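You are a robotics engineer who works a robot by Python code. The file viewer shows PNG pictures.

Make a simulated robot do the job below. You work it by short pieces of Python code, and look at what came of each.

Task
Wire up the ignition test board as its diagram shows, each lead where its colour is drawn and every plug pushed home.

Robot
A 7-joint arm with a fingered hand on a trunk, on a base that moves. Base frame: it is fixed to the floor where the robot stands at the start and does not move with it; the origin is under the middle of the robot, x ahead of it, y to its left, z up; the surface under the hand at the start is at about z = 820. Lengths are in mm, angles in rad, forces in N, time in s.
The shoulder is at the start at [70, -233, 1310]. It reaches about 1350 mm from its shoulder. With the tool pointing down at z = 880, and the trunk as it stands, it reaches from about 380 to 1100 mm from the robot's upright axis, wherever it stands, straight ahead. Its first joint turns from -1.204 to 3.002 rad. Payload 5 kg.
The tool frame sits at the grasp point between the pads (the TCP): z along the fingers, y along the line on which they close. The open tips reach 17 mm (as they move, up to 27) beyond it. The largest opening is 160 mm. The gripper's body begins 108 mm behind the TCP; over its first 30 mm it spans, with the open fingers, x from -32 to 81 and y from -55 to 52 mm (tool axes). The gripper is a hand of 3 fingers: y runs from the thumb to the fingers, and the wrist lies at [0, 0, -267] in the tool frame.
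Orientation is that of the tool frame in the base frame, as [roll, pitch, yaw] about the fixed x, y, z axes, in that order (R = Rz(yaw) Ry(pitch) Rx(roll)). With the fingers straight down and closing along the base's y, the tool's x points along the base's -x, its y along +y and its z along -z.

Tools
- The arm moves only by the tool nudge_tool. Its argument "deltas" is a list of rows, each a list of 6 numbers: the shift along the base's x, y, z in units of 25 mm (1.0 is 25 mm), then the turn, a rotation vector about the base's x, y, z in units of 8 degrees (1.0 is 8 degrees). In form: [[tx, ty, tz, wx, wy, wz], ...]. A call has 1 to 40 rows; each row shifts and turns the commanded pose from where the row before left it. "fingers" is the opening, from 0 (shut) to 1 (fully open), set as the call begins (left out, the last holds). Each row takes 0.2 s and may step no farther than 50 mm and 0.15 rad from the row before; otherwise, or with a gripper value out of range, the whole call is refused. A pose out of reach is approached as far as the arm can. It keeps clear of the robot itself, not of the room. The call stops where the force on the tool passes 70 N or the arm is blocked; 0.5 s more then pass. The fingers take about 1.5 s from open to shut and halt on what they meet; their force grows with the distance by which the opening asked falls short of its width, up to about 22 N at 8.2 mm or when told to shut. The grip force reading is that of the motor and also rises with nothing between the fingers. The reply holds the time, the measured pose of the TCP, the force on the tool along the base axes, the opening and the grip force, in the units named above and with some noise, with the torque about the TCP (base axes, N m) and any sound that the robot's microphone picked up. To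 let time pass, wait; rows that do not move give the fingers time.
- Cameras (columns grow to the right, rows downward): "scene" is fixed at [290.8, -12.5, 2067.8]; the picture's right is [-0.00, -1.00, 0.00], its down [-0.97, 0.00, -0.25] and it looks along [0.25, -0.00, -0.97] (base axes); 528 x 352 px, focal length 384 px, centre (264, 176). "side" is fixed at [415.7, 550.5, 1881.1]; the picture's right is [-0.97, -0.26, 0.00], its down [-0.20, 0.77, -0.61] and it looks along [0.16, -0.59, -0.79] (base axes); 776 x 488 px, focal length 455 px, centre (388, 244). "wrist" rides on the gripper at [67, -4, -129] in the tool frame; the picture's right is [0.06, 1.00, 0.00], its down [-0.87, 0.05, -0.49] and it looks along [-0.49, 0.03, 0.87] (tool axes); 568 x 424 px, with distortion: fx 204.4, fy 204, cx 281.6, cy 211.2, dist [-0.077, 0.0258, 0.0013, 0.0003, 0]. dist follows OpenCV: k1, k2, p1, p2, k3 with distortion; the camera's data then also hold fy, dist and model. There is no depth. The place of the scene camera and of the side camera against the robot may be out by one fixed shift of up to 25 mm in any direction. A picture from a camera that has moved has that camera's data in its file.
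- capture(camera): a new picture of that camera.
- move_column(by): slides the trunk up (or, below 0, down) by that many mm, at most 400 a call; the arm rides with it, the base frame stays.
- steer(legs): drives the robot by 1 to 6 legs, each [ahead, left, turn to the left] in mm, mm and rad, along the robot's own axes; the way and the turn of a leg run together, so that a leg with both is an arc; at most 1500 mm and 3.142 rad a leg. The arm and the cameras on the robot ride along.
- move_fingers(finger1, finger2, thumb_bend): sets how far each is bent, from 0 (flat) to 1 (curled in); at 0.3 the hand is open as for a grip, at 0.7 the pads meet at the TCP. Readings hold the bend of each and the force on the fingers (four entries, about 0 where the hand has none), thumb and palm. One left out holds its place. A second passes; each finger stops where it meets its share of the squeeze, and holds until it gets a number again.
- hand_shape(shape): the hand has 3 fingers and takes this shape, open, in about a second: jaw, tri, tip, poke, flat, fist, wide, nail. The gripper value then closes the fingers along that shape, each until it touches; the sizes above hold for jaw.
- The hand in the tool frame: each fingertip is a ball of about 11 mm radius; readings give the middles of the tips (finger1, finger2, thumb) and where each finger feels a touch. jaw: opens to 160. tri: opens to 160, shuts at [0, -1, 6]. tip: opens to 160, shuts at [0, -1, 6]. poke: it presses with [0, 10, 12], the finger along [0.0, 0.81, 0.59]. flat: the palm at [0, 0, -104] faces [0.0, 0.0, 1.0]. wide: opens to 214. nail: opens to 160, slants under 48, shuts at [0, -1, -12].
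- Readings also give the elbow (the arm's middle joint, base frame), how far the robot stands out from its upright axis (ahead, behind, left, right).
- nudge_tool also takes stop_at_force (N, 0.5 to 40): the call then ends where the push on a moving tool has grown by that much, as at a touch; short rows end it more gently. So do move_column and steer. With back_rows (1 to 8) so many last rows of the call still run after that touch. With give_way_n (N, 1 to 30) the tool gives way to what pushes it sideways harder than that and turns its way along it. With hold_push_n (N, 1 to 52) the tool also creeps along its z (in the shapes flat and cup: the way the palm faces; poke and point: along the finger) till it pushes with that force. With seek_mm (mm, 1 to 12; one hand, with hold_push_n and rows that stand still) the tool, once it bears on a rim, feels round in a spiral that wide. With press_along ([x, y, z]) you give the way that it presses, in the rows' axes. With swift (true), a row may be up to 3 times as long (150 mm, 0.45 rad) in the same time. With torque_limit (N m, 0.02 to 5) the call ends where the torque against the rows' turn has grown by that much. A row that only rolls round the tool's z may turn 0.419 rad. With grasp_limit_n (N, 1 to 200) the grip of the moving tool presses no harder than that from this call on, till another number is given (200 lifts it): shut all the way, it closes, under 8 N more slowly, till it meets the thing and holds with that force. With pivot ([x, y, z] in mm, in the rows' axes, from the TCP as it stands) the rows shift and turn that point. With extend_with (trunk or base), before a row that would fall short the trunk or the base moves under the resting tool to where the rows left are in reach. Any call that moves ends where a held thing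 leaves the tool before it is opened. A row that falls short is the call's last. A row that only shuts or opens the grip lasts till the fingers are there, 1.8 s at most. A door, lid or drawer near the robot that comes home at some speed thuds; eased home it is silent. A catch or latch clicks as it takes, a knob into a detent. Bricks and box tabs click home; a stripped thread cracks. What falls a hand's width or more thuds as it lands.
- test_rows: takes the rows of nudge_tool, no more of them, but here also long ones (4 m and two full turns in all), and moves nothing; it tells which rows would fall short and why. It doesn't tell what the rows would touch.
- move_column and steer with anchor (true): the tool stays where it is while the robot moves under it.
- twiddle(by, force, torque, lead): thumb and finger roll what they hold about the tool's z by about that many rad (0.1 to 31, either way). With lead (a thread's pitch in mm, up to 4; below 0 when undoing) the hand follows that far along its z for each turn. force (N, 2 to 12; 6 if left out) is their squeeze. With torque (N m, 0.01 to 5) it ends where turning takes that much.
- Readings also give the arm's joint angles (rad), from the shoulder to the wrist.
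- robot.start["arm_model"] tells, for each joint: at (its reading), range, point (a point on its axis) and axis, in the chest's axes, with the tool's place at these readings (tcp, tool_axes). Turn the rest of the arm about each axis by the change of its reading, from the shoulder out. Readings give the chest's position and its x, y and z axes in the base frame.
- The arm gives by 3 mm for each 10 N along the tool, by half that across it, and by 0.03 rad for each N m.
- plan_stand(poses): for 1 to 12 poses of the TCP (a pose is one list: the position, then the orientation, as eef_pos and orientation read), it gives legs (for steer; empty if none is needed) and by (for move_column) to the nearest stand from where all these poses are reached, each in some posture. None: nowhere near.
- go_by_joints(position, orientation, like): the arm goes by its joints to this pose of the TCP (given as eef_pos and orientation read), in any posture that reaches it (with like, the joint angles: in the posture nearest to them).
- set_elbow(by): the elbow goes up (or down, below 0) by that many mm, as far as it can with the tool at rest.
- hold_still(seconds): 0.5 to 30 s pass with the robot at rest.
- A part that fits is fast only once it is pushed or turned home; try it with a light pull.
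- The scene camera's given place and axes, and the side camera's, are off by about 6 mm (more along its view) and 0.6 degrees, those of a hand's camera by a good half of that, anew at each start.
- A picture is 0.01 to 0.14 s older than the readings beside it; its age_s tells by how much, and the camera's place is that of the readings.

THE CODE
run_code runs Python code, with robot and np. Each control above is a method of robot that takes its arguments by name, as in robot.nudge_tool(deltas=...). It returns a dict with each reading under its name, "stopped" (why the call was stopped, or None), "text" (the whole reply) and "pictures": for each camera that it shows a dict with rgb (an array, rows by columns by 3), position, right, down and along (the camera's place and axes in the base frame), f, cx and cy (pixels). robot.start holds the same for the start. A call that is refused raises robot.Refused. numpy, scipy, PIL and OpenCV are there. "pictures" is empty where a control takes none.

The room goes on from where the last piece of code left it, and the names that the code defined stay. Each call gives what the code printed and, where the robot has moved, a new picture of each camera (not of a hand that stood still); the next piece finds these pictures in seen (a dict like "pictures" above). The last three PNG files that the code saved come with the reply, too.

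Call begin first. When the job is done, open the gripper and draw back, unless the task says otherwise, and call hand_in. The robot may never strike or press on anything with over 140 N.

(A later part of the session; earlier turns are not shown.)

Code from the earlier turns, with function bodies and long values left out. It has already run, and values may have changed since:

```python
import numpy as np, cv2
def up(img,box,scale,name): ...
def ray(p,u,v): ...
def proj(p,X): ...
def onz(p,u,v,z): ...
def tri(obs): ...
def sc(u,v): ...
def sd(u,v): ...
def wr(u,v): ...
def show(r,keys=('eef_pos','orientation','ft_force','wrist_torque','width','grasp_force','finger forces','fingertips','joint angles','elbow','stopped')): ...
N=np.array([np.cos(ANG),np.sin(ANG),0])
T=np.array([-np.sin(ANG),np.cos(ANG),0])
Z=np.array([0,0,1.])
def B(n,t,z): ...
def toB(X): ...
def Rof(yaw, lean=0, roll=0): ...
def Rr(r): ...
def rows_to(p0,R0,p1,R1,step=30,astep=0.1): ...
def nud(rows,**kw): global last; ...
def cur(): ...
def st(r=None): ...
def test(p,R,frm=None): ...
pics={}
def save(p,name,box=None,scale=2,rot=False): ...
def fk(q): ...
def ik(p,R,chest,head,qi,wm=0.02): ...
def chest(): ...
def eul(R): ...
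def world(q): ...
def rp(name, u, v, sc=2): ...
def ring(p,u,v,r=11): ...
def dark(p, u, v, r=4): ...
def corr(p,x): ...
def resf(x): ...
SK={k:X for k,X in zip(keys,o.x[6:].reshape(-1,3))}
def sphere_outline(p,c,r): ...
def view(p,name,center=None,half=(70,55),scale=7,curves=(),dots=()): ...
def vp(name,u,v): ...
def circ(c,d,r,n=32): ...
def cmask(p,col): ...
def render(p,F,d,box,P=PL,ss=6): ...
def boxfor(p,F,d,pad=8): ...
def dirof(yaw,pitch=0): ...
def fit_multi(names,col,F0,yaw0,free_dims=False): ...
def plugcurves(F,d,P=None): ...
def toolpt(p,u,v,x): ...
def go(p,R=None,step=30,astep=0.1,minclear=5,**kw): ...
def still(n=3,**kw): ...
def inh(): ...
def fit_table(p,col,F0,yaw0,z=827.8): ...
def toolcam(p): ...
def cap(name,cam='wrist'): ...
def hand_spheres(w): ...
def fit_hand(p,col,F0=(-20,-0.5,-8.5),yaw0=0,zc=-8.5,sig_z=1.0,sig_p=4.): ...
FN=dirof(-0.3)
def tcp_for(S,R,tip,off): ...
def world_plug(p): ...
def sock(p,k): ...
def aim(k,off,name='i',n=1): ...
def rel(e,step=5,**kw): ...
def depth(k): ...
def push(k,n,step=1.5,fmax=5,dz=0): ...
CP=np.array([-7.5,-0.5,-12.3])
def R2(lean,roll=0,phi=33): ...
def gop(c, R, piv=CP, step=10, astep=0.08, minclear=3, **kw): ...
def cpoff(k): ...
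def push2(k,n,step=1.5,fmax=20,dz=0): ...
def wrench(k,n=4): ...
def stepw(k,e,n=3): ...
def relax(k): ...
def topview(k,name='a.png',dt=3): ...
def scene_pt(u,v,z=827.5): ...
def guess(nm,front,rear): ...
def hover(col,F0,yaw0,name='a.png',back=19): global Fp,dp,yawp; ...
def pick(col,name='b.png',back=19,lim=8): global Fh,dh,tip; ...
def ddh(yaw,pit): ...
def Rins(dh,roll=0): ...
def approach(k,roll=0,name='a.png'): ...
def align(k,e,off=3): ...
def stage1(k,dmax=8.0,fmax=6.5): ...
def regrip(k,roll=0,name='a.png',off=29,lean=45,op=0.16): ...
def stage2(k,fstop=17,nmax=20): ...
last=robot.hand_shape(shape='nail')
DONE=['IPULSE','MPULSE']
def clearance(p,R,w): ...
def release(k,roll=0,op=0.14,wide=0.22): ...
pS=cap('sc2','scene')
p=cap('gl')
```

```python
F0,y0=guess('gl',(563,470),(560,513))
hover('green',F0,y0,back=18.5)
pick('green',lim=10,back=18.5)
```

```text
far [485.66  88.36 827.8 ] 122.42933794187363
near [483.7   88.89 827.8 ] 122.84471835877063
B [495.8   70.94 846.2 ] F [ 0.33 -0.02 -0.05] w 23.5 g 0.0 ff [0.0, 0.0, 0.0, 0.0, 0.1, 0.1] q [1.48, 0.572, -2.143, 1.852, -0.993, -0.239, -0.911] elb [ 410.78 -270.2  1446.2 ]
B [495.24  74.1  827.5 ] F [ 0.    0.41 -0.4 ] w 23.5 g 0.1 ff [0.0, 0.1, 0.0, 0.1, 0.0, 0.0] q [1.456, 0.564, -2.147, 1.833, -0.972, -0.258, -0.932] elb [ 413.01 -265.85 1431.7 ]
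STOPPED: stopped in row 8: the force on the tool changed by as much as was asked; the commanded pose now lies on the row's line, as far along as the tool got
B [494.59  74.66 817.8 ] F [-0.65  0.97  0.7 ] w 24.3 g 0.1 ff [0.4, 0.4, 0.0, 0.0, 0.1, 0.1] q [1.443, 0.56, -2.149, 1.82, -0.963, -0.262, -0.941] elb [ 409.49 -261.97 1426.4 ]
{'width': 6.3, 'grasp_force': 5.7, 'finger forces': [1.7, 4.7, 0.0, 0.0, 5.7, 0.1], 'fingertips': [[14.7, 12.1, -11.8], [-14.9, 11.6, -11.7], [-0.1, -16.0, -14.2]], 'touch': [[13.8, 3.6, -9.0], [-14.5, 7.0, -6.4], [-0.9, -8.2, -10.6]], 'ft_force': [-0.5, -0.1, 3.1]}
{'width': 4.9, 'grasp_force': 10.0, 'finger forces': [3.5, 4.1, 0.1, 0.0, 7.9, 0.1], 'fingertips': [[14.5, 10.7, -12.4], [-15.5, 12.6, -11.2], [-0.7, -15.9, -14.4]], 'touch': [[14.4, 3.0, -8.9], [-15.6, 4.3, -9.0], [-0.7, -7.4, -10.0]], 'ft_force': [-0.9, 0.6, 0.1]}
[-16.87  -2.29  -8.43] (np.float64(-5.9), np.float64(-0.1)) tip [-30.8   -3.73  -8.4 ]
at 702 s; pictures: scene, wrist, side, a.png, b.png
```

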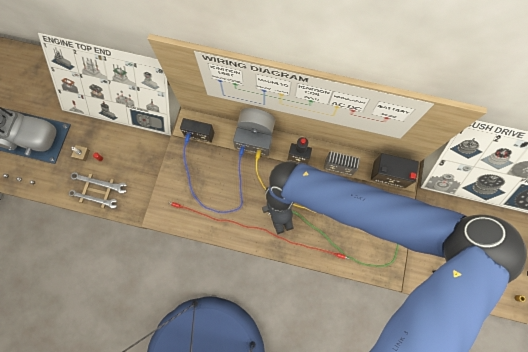

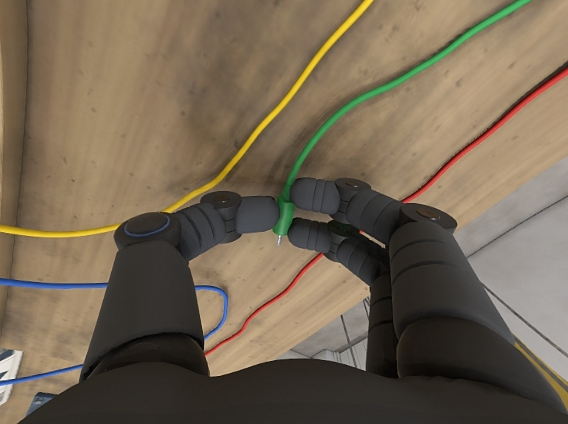

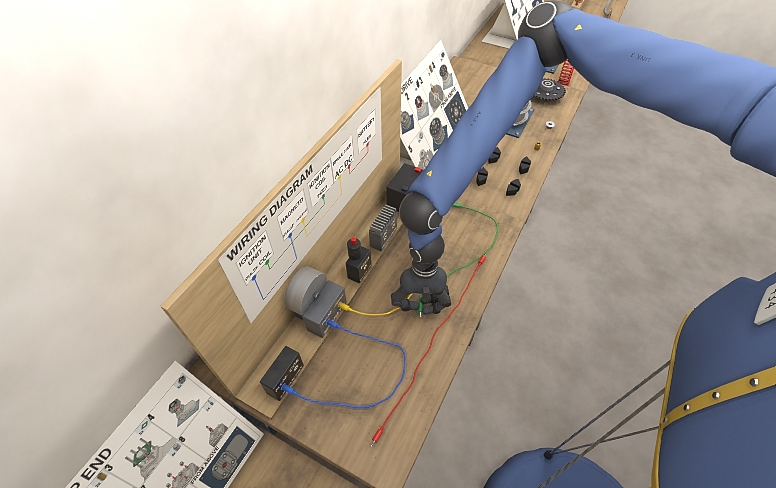

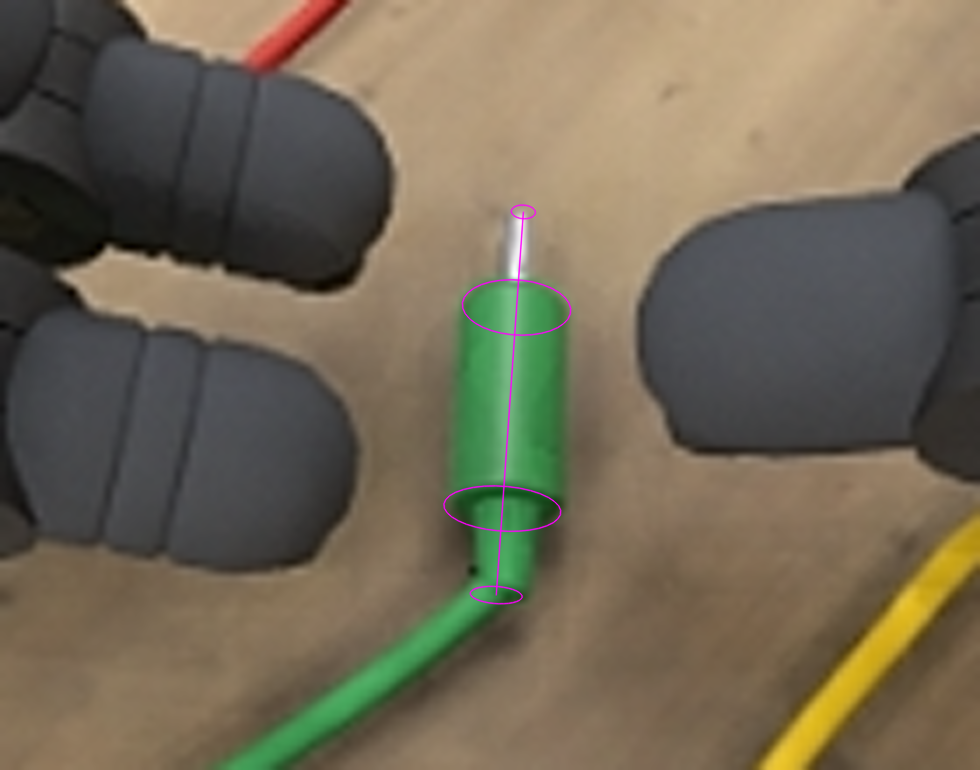

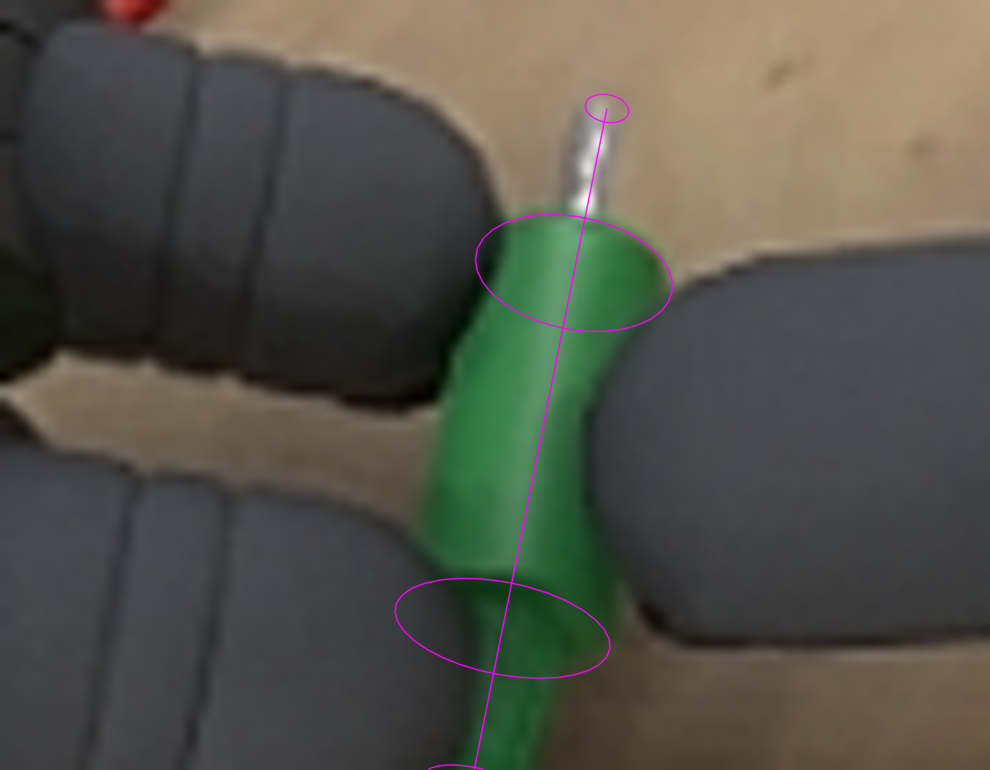

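```python
pics['gh']=pics['h2'];tip=np.array([-30.8,-3.1,-8.4]);dh=ddh(-4.3,0)
for roll in(20,25,30):
    R=Rins(dh,roll);pp=SK['COIL']+5*FN-R@tip;print(roll,clearance(pp,R,5),clearance(pp,R,26))
go(B(500,110,890),Rof(100),step=12,stop_at_force=6)
go(B(520,300,905),Rof(65),step=12,astep=0.07,stop_at_force=6)
go(B(580,365,905),Rof(10),step=12,astep=0.07,stop_at_force=6)
R=Rins(dh,28);gop(SK['COIL']-30*FN,R,piv=tip,stop_at_force=5);still(2);st();inh()
p=cap('h3');view(toolcam(p),'a.png',center=(288,220),half=(45,35),scale=11,curves=plugcurves(tip-14*dh,dh))
pS=cap('sc2','scene');save(pS,'b.png',box=(160,120,440,290),scale=4)
```

```text
20 (-2.0, (0, 6)) (-1.3, (0, 6))
25 (-2.0, (0, 6)) (-1.3, (0, 6))
30 (-2.0, (0, 6)) (-1.3, (0, 6))
B [613.9  377.74 863.4 ] F [-0.26 -0.12 -0.39] w 4.6 g 10.4 ff [3.0, 4.1, 0.1, 0.0, 6.9, 0.0] q [1.237, 0.351, -1.74, 1.482, -0.827, -0.051, 0.958] elb [ 433.8  -149.31 1318.6 ]
{'width': 4.6, 'grasp_force': 10.4, 'finger forces': [3.0, 4.1, 0.1, 0.0, 6.9, 0.0], 'fingertips': [[16.1, 9.6, -12.1], [-15.5, 12.6, -11.2], [-0.7, -15.9, -14.4]], 'touch': [[14.3, 3.6, -5.8], [-15.2, 3.2, -11.3], [-0.8, -7.2, -9.7]], 'ft_force': [0.5, 0.1, -0.2]}
at 721 s; pictures: scene, wrist, side, a.png, b.png
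```

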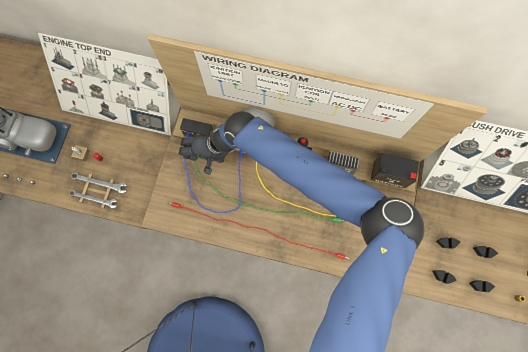

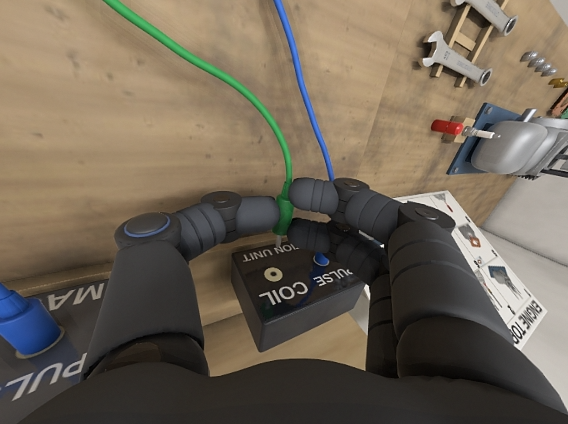

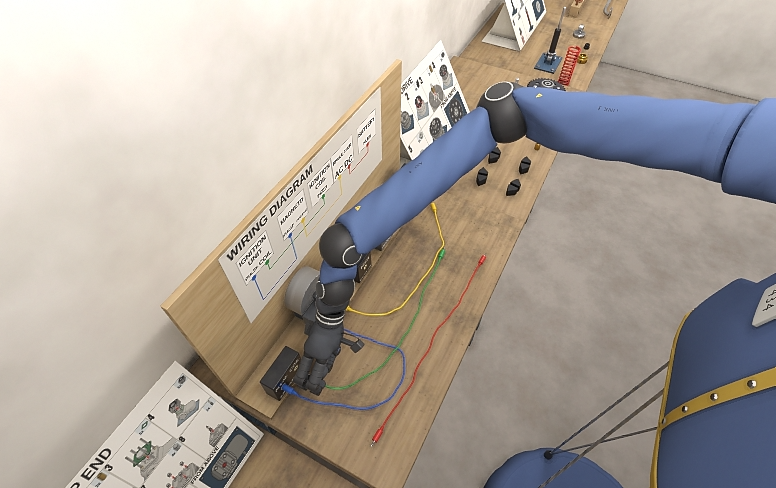

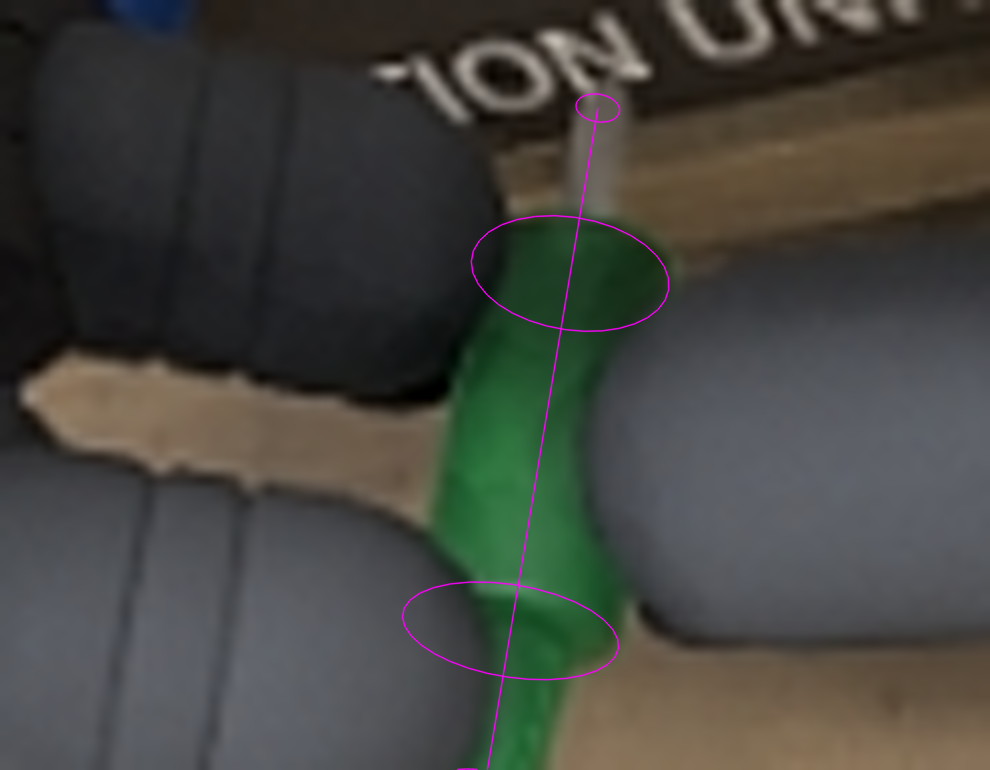

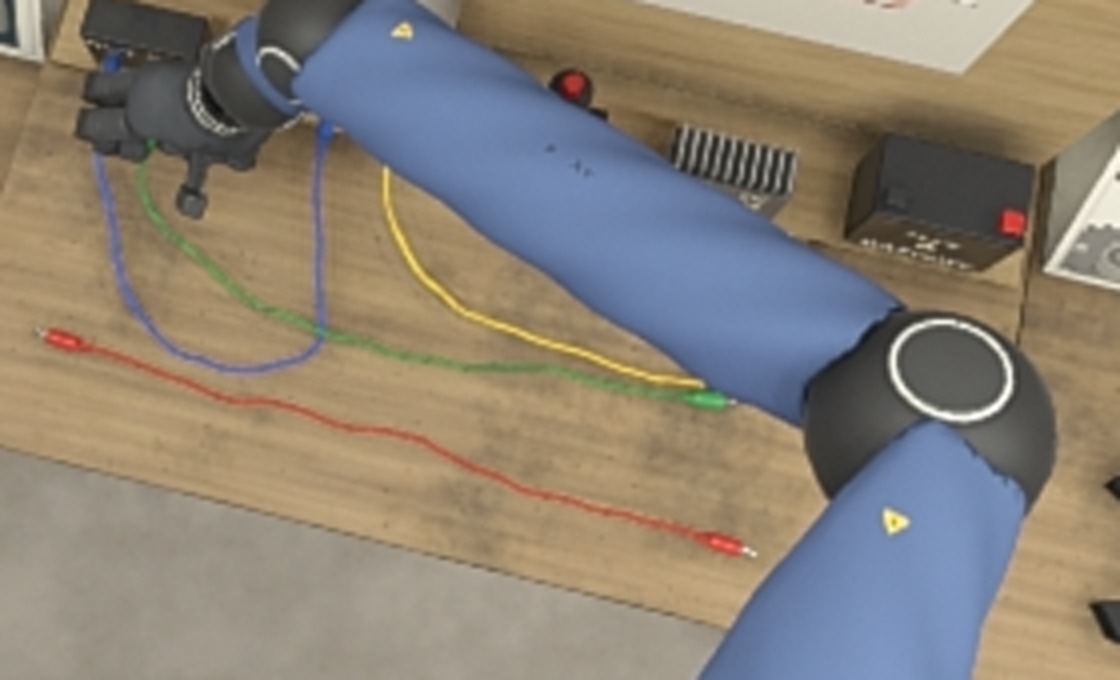

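```python
tip=np.array([-30.9,-3.3,-8.9]);dh=ddh(-4.0,2.0)
e=approach('COIL',28)
e=align('COIL',e)
stage1('COIL',dmax=7.0,fmax=6)
p=cap('m2');view(p,'b.png',center=(288,235),half=(45,35),scale=11,dots=[SK['COIL']])
```

```text
sock [675.73 372.41 870.51] 7.52 48 move [13.29  0.55 -0.64]
sock [675.73 371.71 871.3 ] 7.56 42 move [-0.72 -0.72  0.31]
B [641.16 376.98 865.2 ] F [-0.34  0.3  -0.52] w 4.6 g 10.0 ff [3.2, 4.1, 0.0, 0.0, 6.9, 0.1] q [1.246, 0.321, -1.731, 1.393, -0.857, 0.017, 0.934] elb [ 438.56 -135.9  1324.6 ]
sock [675.73 372.38 870.08] 7.58 43 move [ 1.44  0.39 -0.49]
sock [675.73 372.43 871.55] 7.51 43 move [-0.42  0.23 -0.86]
sock [675.73 371.5  871.46] 7.51 43 move [-0.26 -0.87  0.8 ]
sock [675.73 372.46 869.93] 7.61 43 move [ 1.8   0.07 -1.01]
sock [675.73 372.22 870.39] 7.53 45 move [-0.97  0.24  1.17]
depth 0.0 F [-0.05 -0.01 -0.45] M [-29. -32.  -9.] [[13.8, 3.0, -6.2], [-14.9, 2.5, -10.1], [-1.2, -7.4, -10.7]]
depth 0.2 F [0.12 0.37 0.13] M [13.  6. 17.] [[14.1, 3.1, -6.3], [-14.6, 2.7, -10.1], [-0.6, -6.5, -9.9]]
depth 1.0 F [-1.21  0.78 -0.13] M [ -7. -30.  -0.] [[13.4, 2.0, -5.6], [-14.8, 4.6, -10.0], [-0.8, -6.8, -10.1]]
depth 1.9 F [-1.56  1.79  0.58] M [-6. -5.  7.] [[11.8, 1.4, -5.6], [-14.8, 3.9, -9.4], [-1.1, -7.6, -8.8]]
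depth 2.7 F [-2.14  0.86 -0.44] M [ -7. -31.   2.] [[12.1, 2.2, -6.2], [-14.5, 4.6, -9.5], [-1.7, -6.4, -9.2]]
depth 4.0 F [-3.68  0.31  0.33] M [25. -7. -4.] [[12.8, 3.7, -5.6], [-14.3, 4.5, -9.5], [-0.5, -6.7, -8.4]]
depth 4.7 F [-6.93 -0.48  0.62] M [19. -7. -0.] [[14.5, 3.1, -4.5], [-14.8, 4.4, -10.4], [-0.9, -6.1, -8.8]]
at 737 s; pictures: scene, wrist, side, a.png, b.png
```

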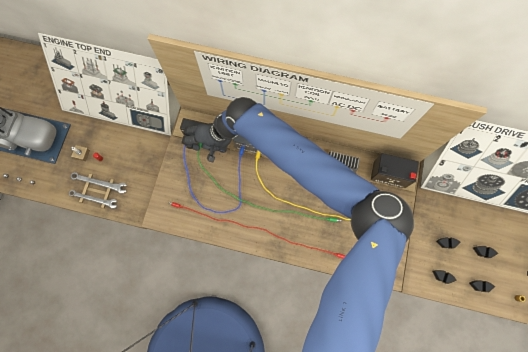

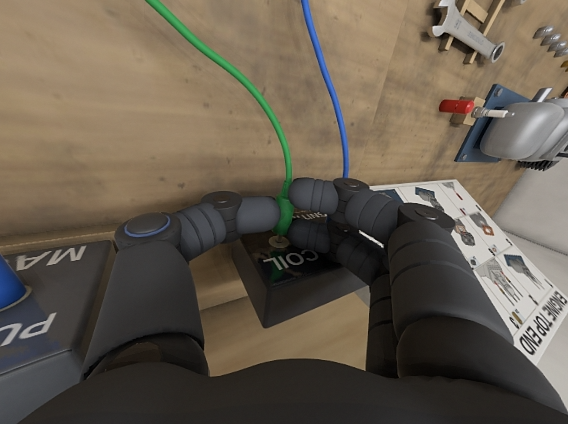

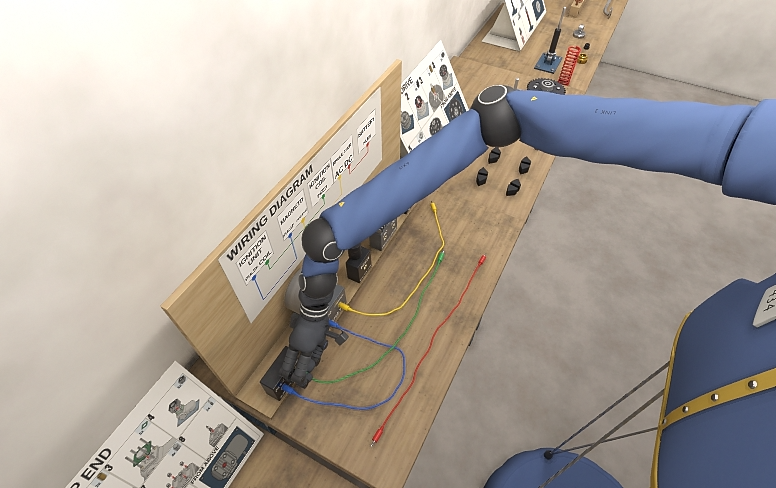

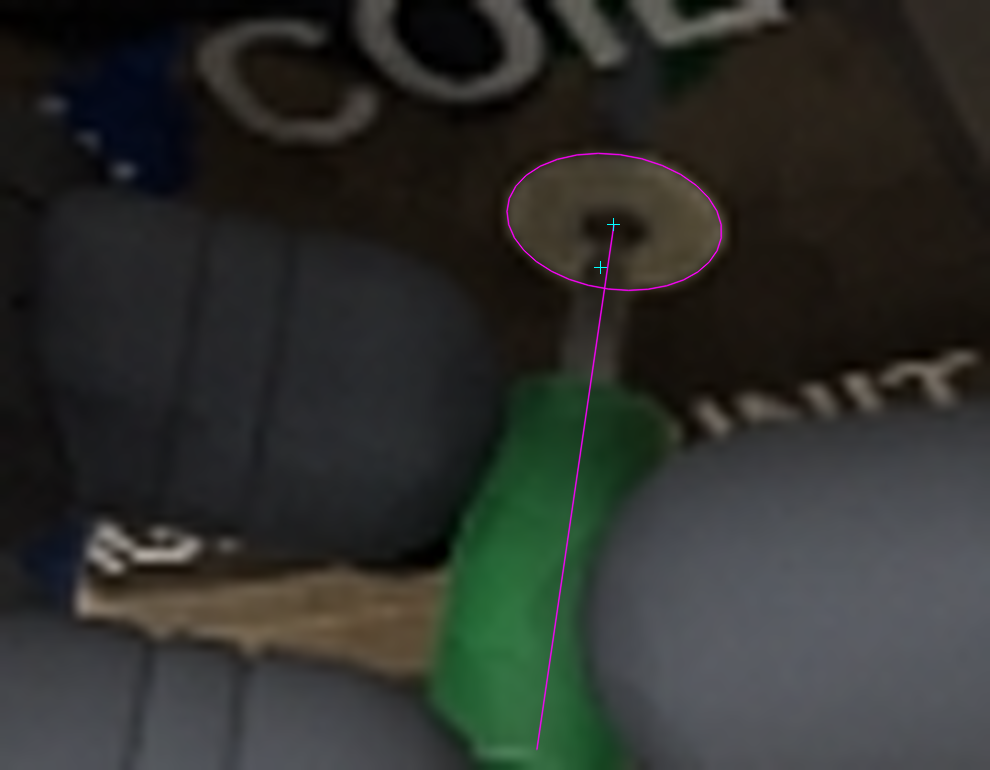

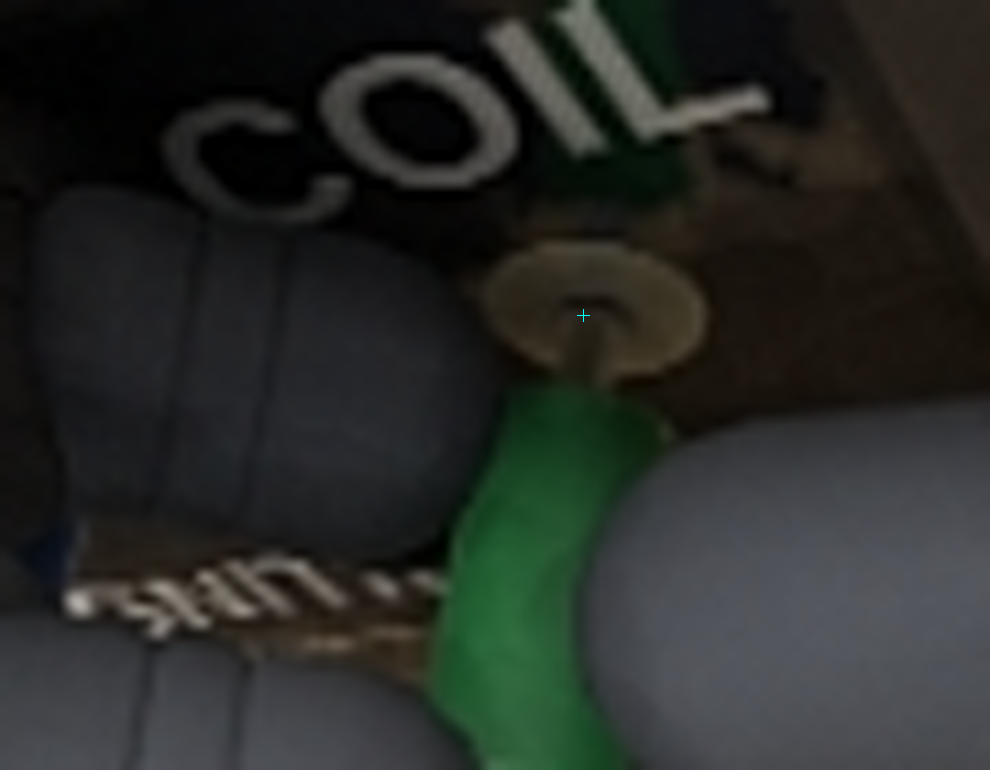

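```python
F_,M_=wrench('COIL',3);print(F_,M_,last['finger forces'])
for i in range(3):
    nud([list(map(float,np.r_[(1.0*FN+0.25*(F_[1]*T+F_[2]*Z))/25,0,0,0]))]+[[0]*6]*2)
    F_,M_=wrench('COIL',2);print('depth %.1f'%depth('COIL'),'F',F_,'M',M_.round(),last['touch'],last['finger forces'])
    if F_[0]<-10 or depth('COIL')>7.3:break
p=cap('m3');view(p,'b.png',center=(288,235),half=(45,35),scale=11,dots=[SK['COIL']])
```

```text
[-5.3  -0.69  0.58] [-4.06  7.8  27.4 ] [3.9, 4.5, 0.0, 0.0, 8.1, 0.1]
depth 8.0 F [-6.47 -0.45  1.62] M [49.  1. 71.] [[13.7, 2.8, -4.5], [-15.5, 4.8, -9.4], [-1.1, -7.5, -8.5]] [4.0, 6.5, 0.0, 0.1, 8.0, 0.0]
at 740 s; pictures: scene, wrist, side, b.png
```

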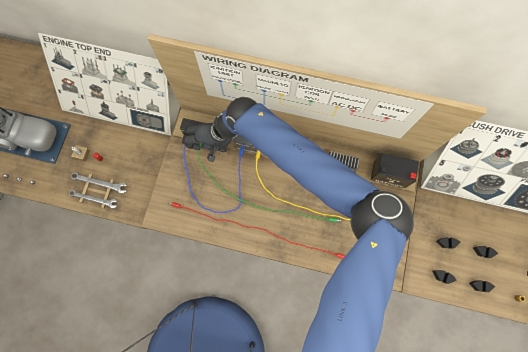

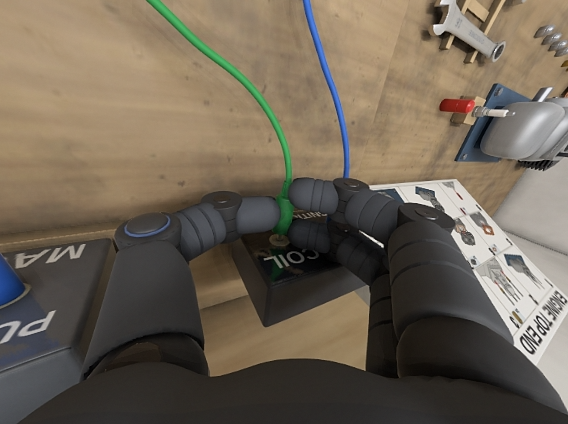

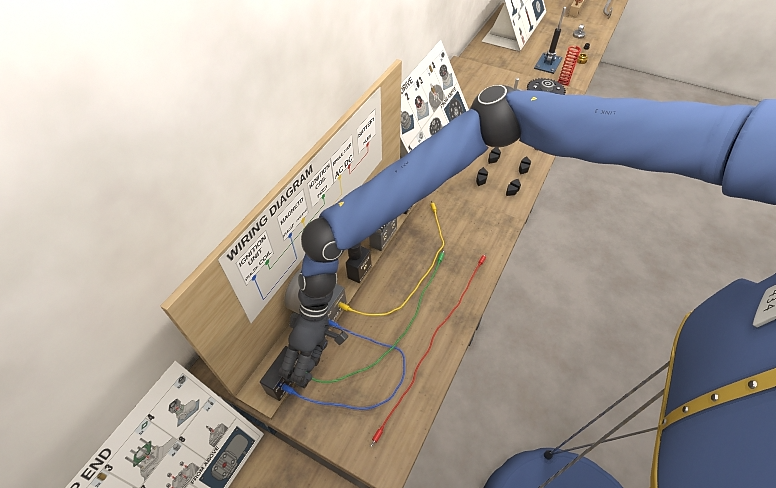

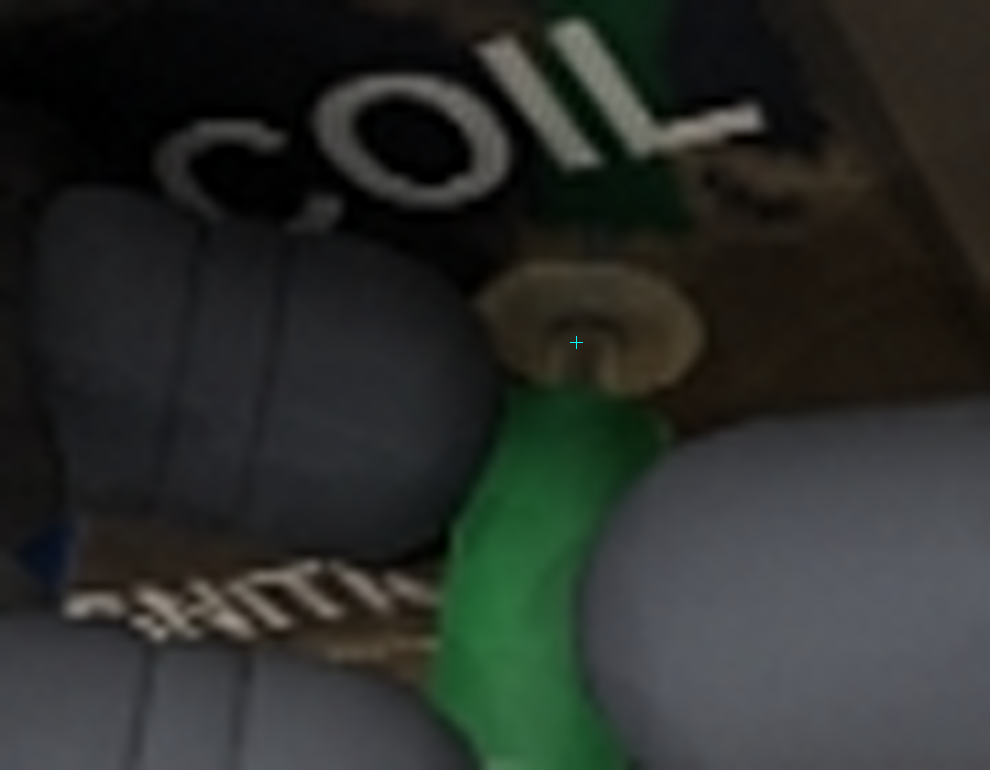

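```python
for roll in(40,45,48):
    Rp=R2(42,roll,30);k='COIL'
    print(roll,clearance(SK[k]-45*FN-Rp@CP,Rp,24),clearance(SK[k]-31*FN-Rp@CP,Rp,24),clearance(SK[k]-21*FN-Rp@CP,Rp,20))
e=regrip('COIL',roll=45,off=31,op=0.15,lean=42);print(toB(e))
view(pics['rg0'],'b.png',center=(288,225),half=(55,45),scale=9,curves=plugcurves(SK['COIL']-7.5*FN,FN))
```

```text
40 (12.7, ('IPULSE', 21)) (7.1, ('IPULSE', 6)) (1.7, ('IPULSE', 1))
45 (12.9, (7, 11)) (4.6, (7, 11)) (2.0, ('IPULSE', 1))
48 (11.5, (7, 11)) (2.6, (7, 11)) (2.1, (7, 11))
B [652.08 377.37 862.7 ] F [-0.76 -0.07  0.2 ] w 27.7 g 0.0 ff [0.0, 0.0, 0.0, 0.0, 0.0, 0.1] q [1.246, 0.311, -1.728, 1.36, -0.86, 0.037, 0.913] elb [ 441.97 -130.02 1329.3 ]
sock [-0.   -0.53 -0.76] 7.74 22 cp [-29.9   -1.19  -0.54]
B [649.51 378.6  859.  ] F [-0.08 -0.55  0.12] w 23.4 g 0.1 ff [0.1, 0.0, 0.0, 0.0, 0.0, 0.0] q [1.077, 0.454, -1.951, 1.695, 0.23, -0.675, 0.209] elb [ 374.41 -206.29 1241.5 ]
[-1.09  1.35  0.54]
at 749 s; pictures: scene, wrist, side, a.png, b.png
```

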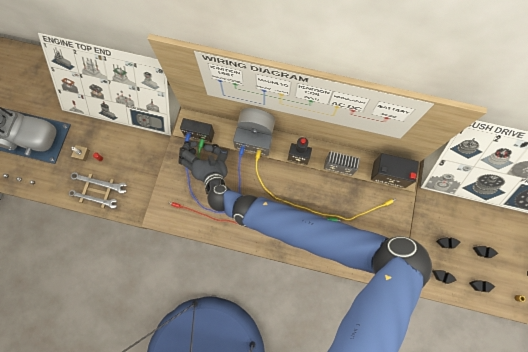

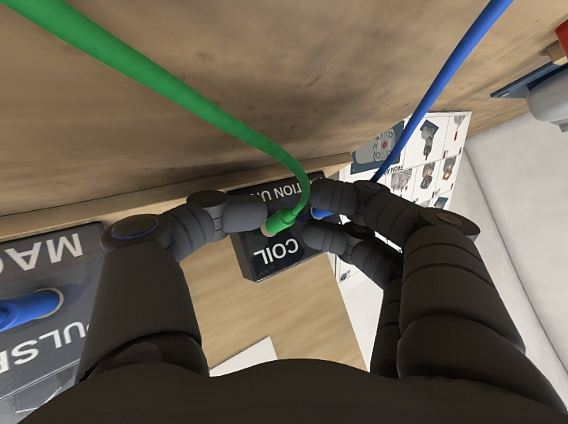

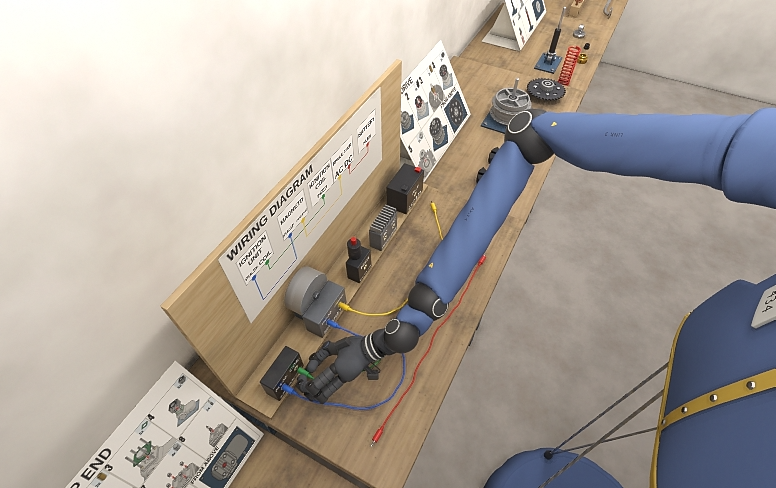

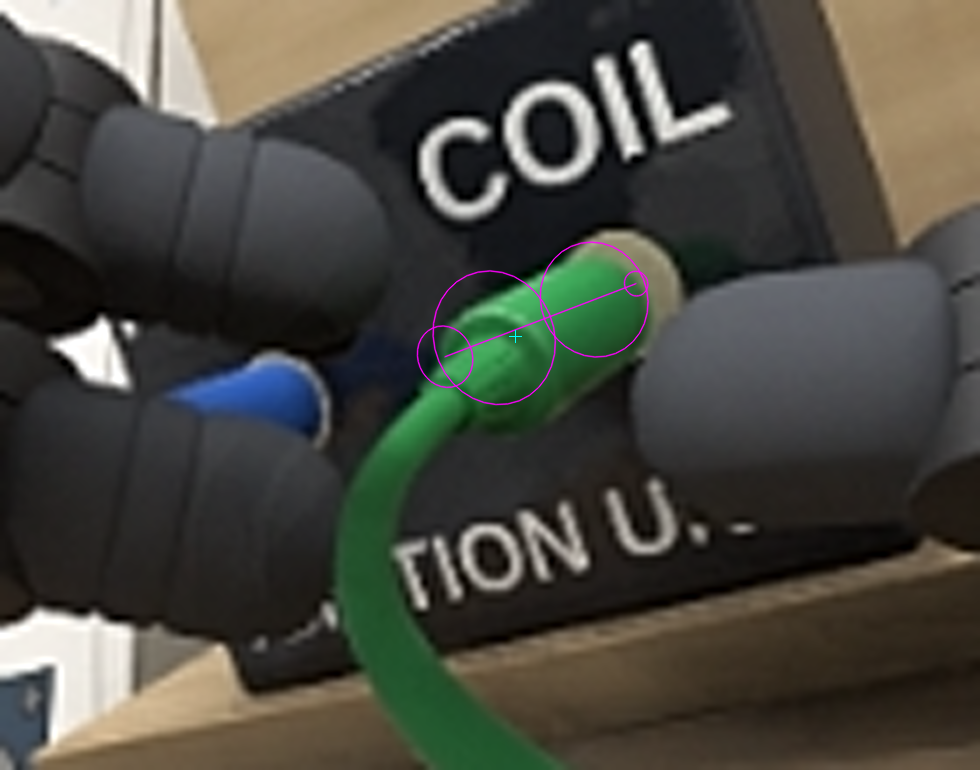

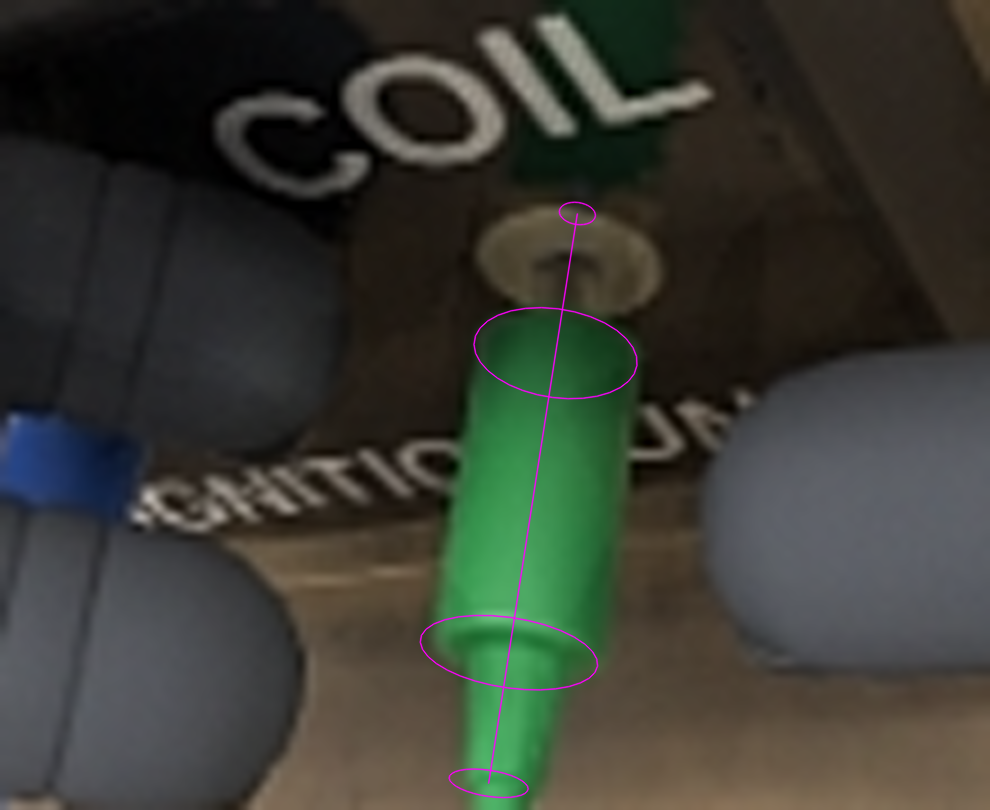

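```python
rel(1.2*T-1.7*Z-1.0*N);still(2)
stage2('COIL',nmax=24)
p=cap('k3');S=SK['COIL'];view(p,'a.png',center=(288,215),half=(70,55),scale=7,curves=plugcurves(S,FN),dots=[p['tcp']+p['R']@CP])
```

```text
{'width': 0.0, 'grasp_force': 15.5, 'finger forces': [0.0, 10.7, 0.0, 0.0, 10.7, 0.0], 'fingertips': [[15.4, 2.0, -14.5], [-15.0, 13.3, -10.9], [0.7, -13.4, -14.0]], 'touch': [None, [-10.9, 6.3, -10.6], [-3.0, -4.8, -13.3]], 'ft_force': [1.3, -0.9, 0.3]}
cp [-29.72  -0.12  -2.95] F [2.25 0.12 0.81] M [ 20. -16.  15.] ff [0.0, 10.6] 10.8 []
cp [-29.72  -0.12  -2.95] F [ 2.01 -0.1   0.78] M [ 3. 19. 24.] ff [0.0, 10.6] 10.9 []
cp [-30.55  -0.19  -1.25] F [-1.52  0.38  0.78] M [-18.  12.  14.] ff [0.0, 11.2] 11.3 []
cp [-30.46  -0.17  -1.15] F [-2.14  0.26  0.45] M [ 39. -27.   7.] ff [0.1, 11.5] 11.6 []
cp [-29.8    0.51  -1.55] F [-3.96  0.09  0.62] M [-12.  22.  18.] ff [0.0, 11.8] 12.0 []
cp [-29.66   0.84  -2.75] F [-5.53  0.64  0.74] M [17. 12. 11.] ff [0.0, 12.0] 12.3 []
cp [-29.27   0.93  -2.35] F [-6.66 -0.45  0.34] M [-13.  -5.  78.] ff [0.0, 12.1] 13.1 []
cp [-28.16   0.18  -1.35] F [-8.63  0.32  0.92] M [ -9. -28.  35.] ff [0.0, 12.4] 13.2 []
cp [-28.06   0.52  -0.95] F [-8.88 -0.64 -0.01] M [  9. -20.  53.] ff [0.1, 12.4] 14.5 []
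cp [-28.33   0.04  -0.84] F [-10.85  -0.25  -0.23] M [ 2.  0. 62.] ff [0.0, 12.7] 15.7 []
cp [-27.87  -0.15  -0.84] F [-11.25  -0.36  -0.24] M [-17.  -9.  41.] ff [0.0, 12.8] 15.8 []
cp [-25.74  -0.46  -2.84] F [-11.9   -0.51   0.77] M [ 4. 44. 60.] ff [0.0, 13.2] 15.4 []
cp [-24.74   0.51  -1.54] F [-13.    -0.32   0.11] M [-14.  -9.  50.] ff [0.0, 13.9] 16.8 []
cp [-22.48  -0.37  -2.44] F [-9.36 -0.13 -0.07] M [31. -2. 63.] ff [0.1, 14.0] 16.3 []
cp [-21.83  -0.52  -2.74] F [-9.81 -0.51  0.53] M [  1. -12.  38.] ff [0.0, 14.2] 16.4 []
cp [-21.26  -1.11  -2.34] F [-13.51  -0.72   0.65] M [-17.  20.  89.] ff [0.1, 14.3] 17.1 []
cp [-21.05  -1.07  -2.44] F [-13.93  -0.71   0.27] M [ -3. -28.  32.] ff [0.1, 14.6] 17.4 []
cp [-20.62  -1.17  -2.44] F [-16.28  -1.18  -1.57] M [  7. -22.  60.] ff [0.0, 14.5] 19.4 []
cp [-20.43  -1.71  -2.45] F [-17.9   -1.11   0.1 ] M [-35.   4.  58.] ff [0.0, 15.7] 19.2 []
travel 9.29035396806573
at 785 s; pictures: scene, wrist, side, a.png
```

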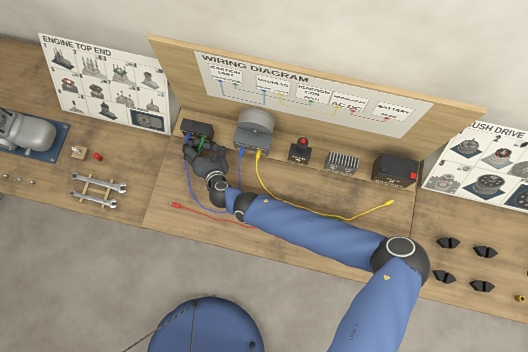

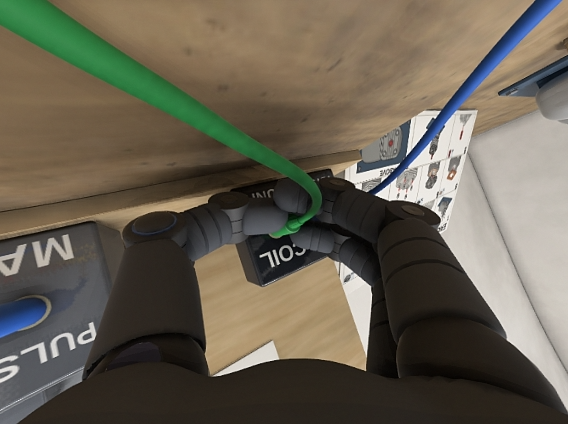

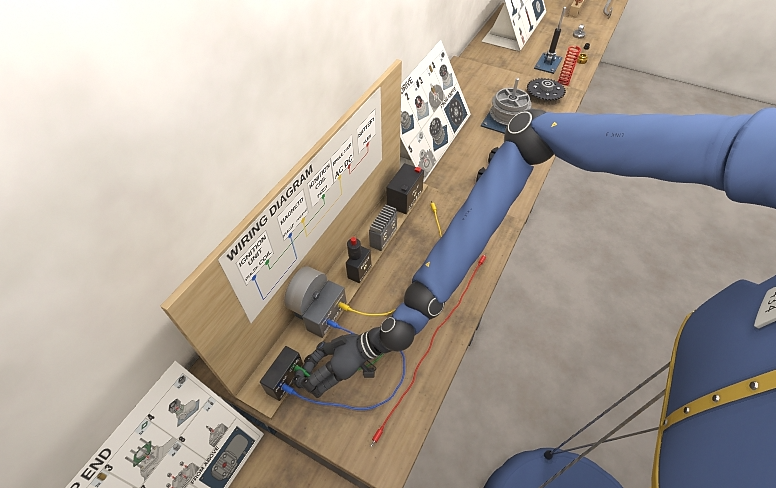

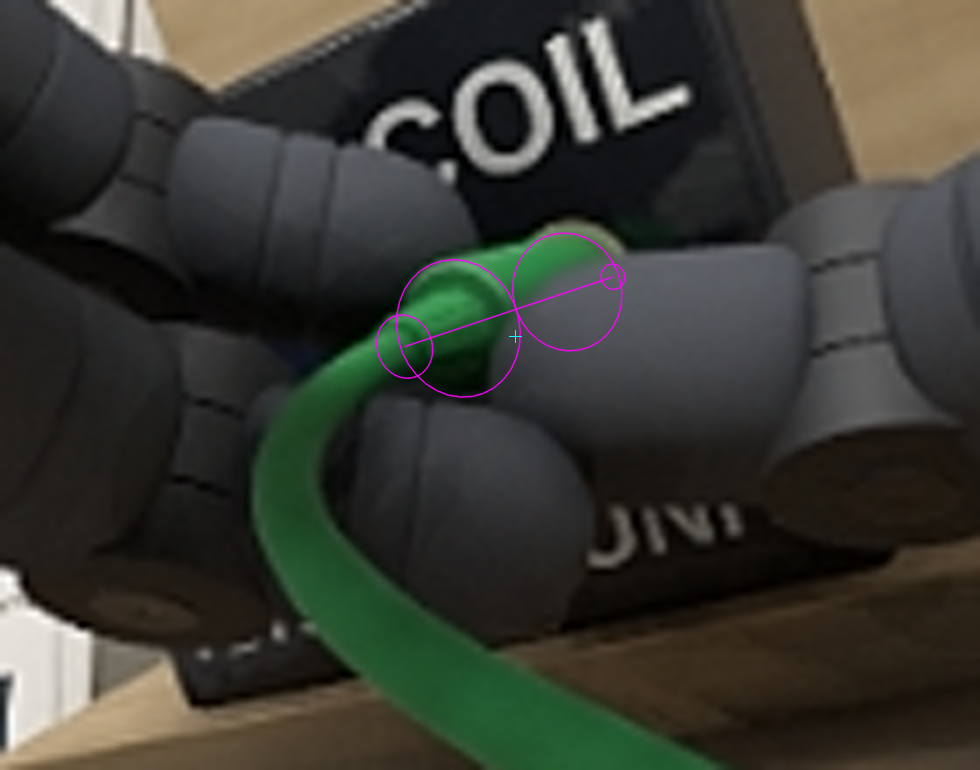

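```python
release('COIL',45);DONE.append('COIL')
topview('COIL',dt=20)
```

```text
cp [-19.59  -2.05  -1.45] F [-10.79  -0.28   0.3 ] M [-6. -4. 32.] ff [0.0, 14.6] 16.4 []
cp [-22.17  -1.12  -2.43] F [-3.77  0.12  0.17] M [-5.  5. 40.] ff [0.0, 12.9] 14.3 []
cp [-21.23  -0.74  -2.66] F [-0.55 -1.47 -1.38] M [ 18. -10.  66.] ff [0.0, 12.5] 16.5 []
B [658.27 378.99 856.4 ] F [-0.11 -0.32 -0.26] w 22.1 g 0.0 ff [0.1, 0.0, 0.0, 0.0, 0.0, 0.0] q [1.082, 0.447, -1.951, 1.674, 0.223, -0.658, 0.218] elb [ 377.53 -203.89 1245.5 ]
B [635.99 355.95 920.9 ] F [0.34 0.29 0.7 ] w 34.3 g 0.1 ff [0.0, 0.1, 0.0, 0.0, 0.0, 0.0] q [1.131, 0.527, -1.929, 1.831, 0.175, -0.73, 0.227] elb [ 376.13 -243.75 1279.9 ]
B [597.3  391.81 894.5 ] F [0.43 0.   0.15] w 34.3 g 0.0 ff [0.0, 0.0, 0.0, 0.0, 0.1, 0.0] q [1.618, -0.052, -2.244, 1.435, -0.906, 0.124, -1.546] elb [ 484.51   68.71 1513.7 ]
at 811 s; pictures: scene, wrist, side, a.png
```

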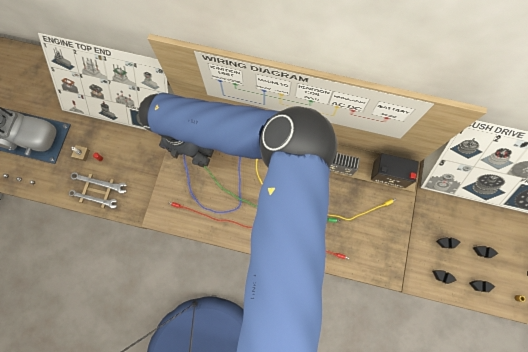

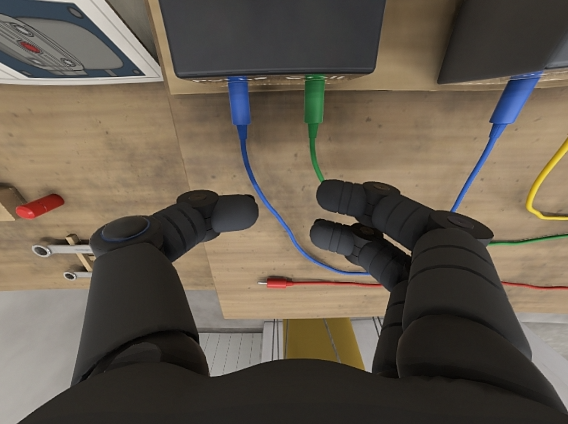

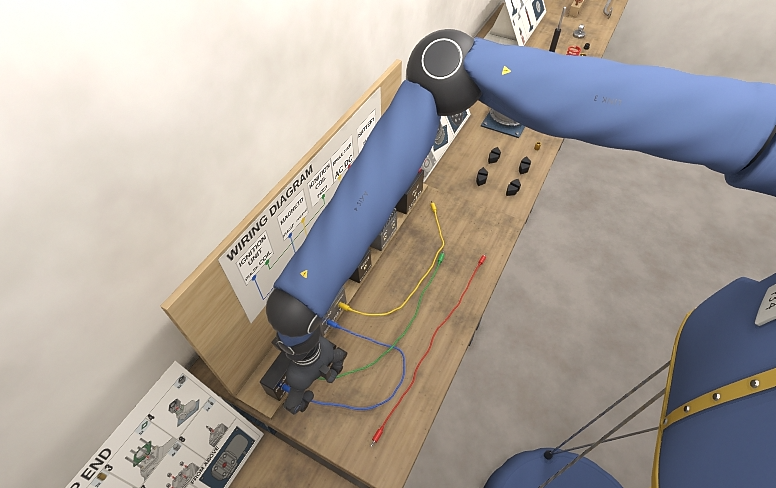

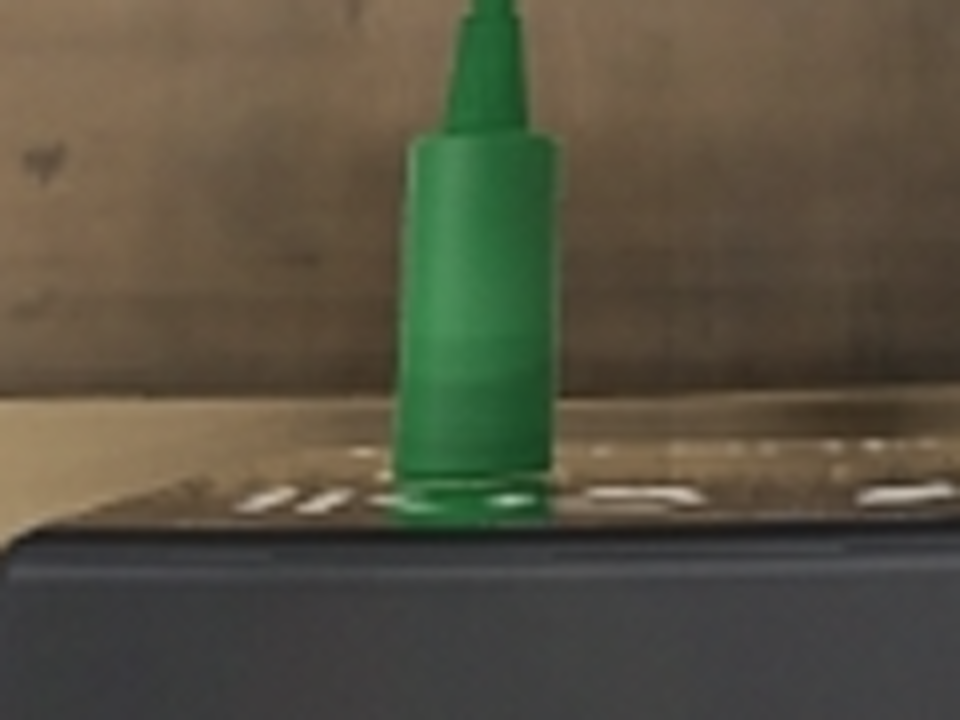

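```python
go(B(560,380,980),Rof(175,0));go(B(520,100,980),Rof(30,0));go(B(520,-100,940),Rof(-70,0),fingers=0.16);still(3)
p=cap('z1');save(p,'a.png',rot=True)
go(B(590,-265,920),Rof(-25,0));still(3);st()
p=cap('z2');save(p,'b.png',rot=True)
```

```text
B [ 591.66 -266.56  921.6 ] F [-0.14 -0.19  0.09] w 25.7 g 0.0 ff [0.0, 0.1, 0.0, 0.0, 0.0, 0.0] q [1.527, 0.995, -2.002, 1.588, -1.105, -0.04, 1.025] elb [ 255.07 -443.4  1481.2 ]
at 826 s; pictures: scene, wrist, side, a.png, b.png
```

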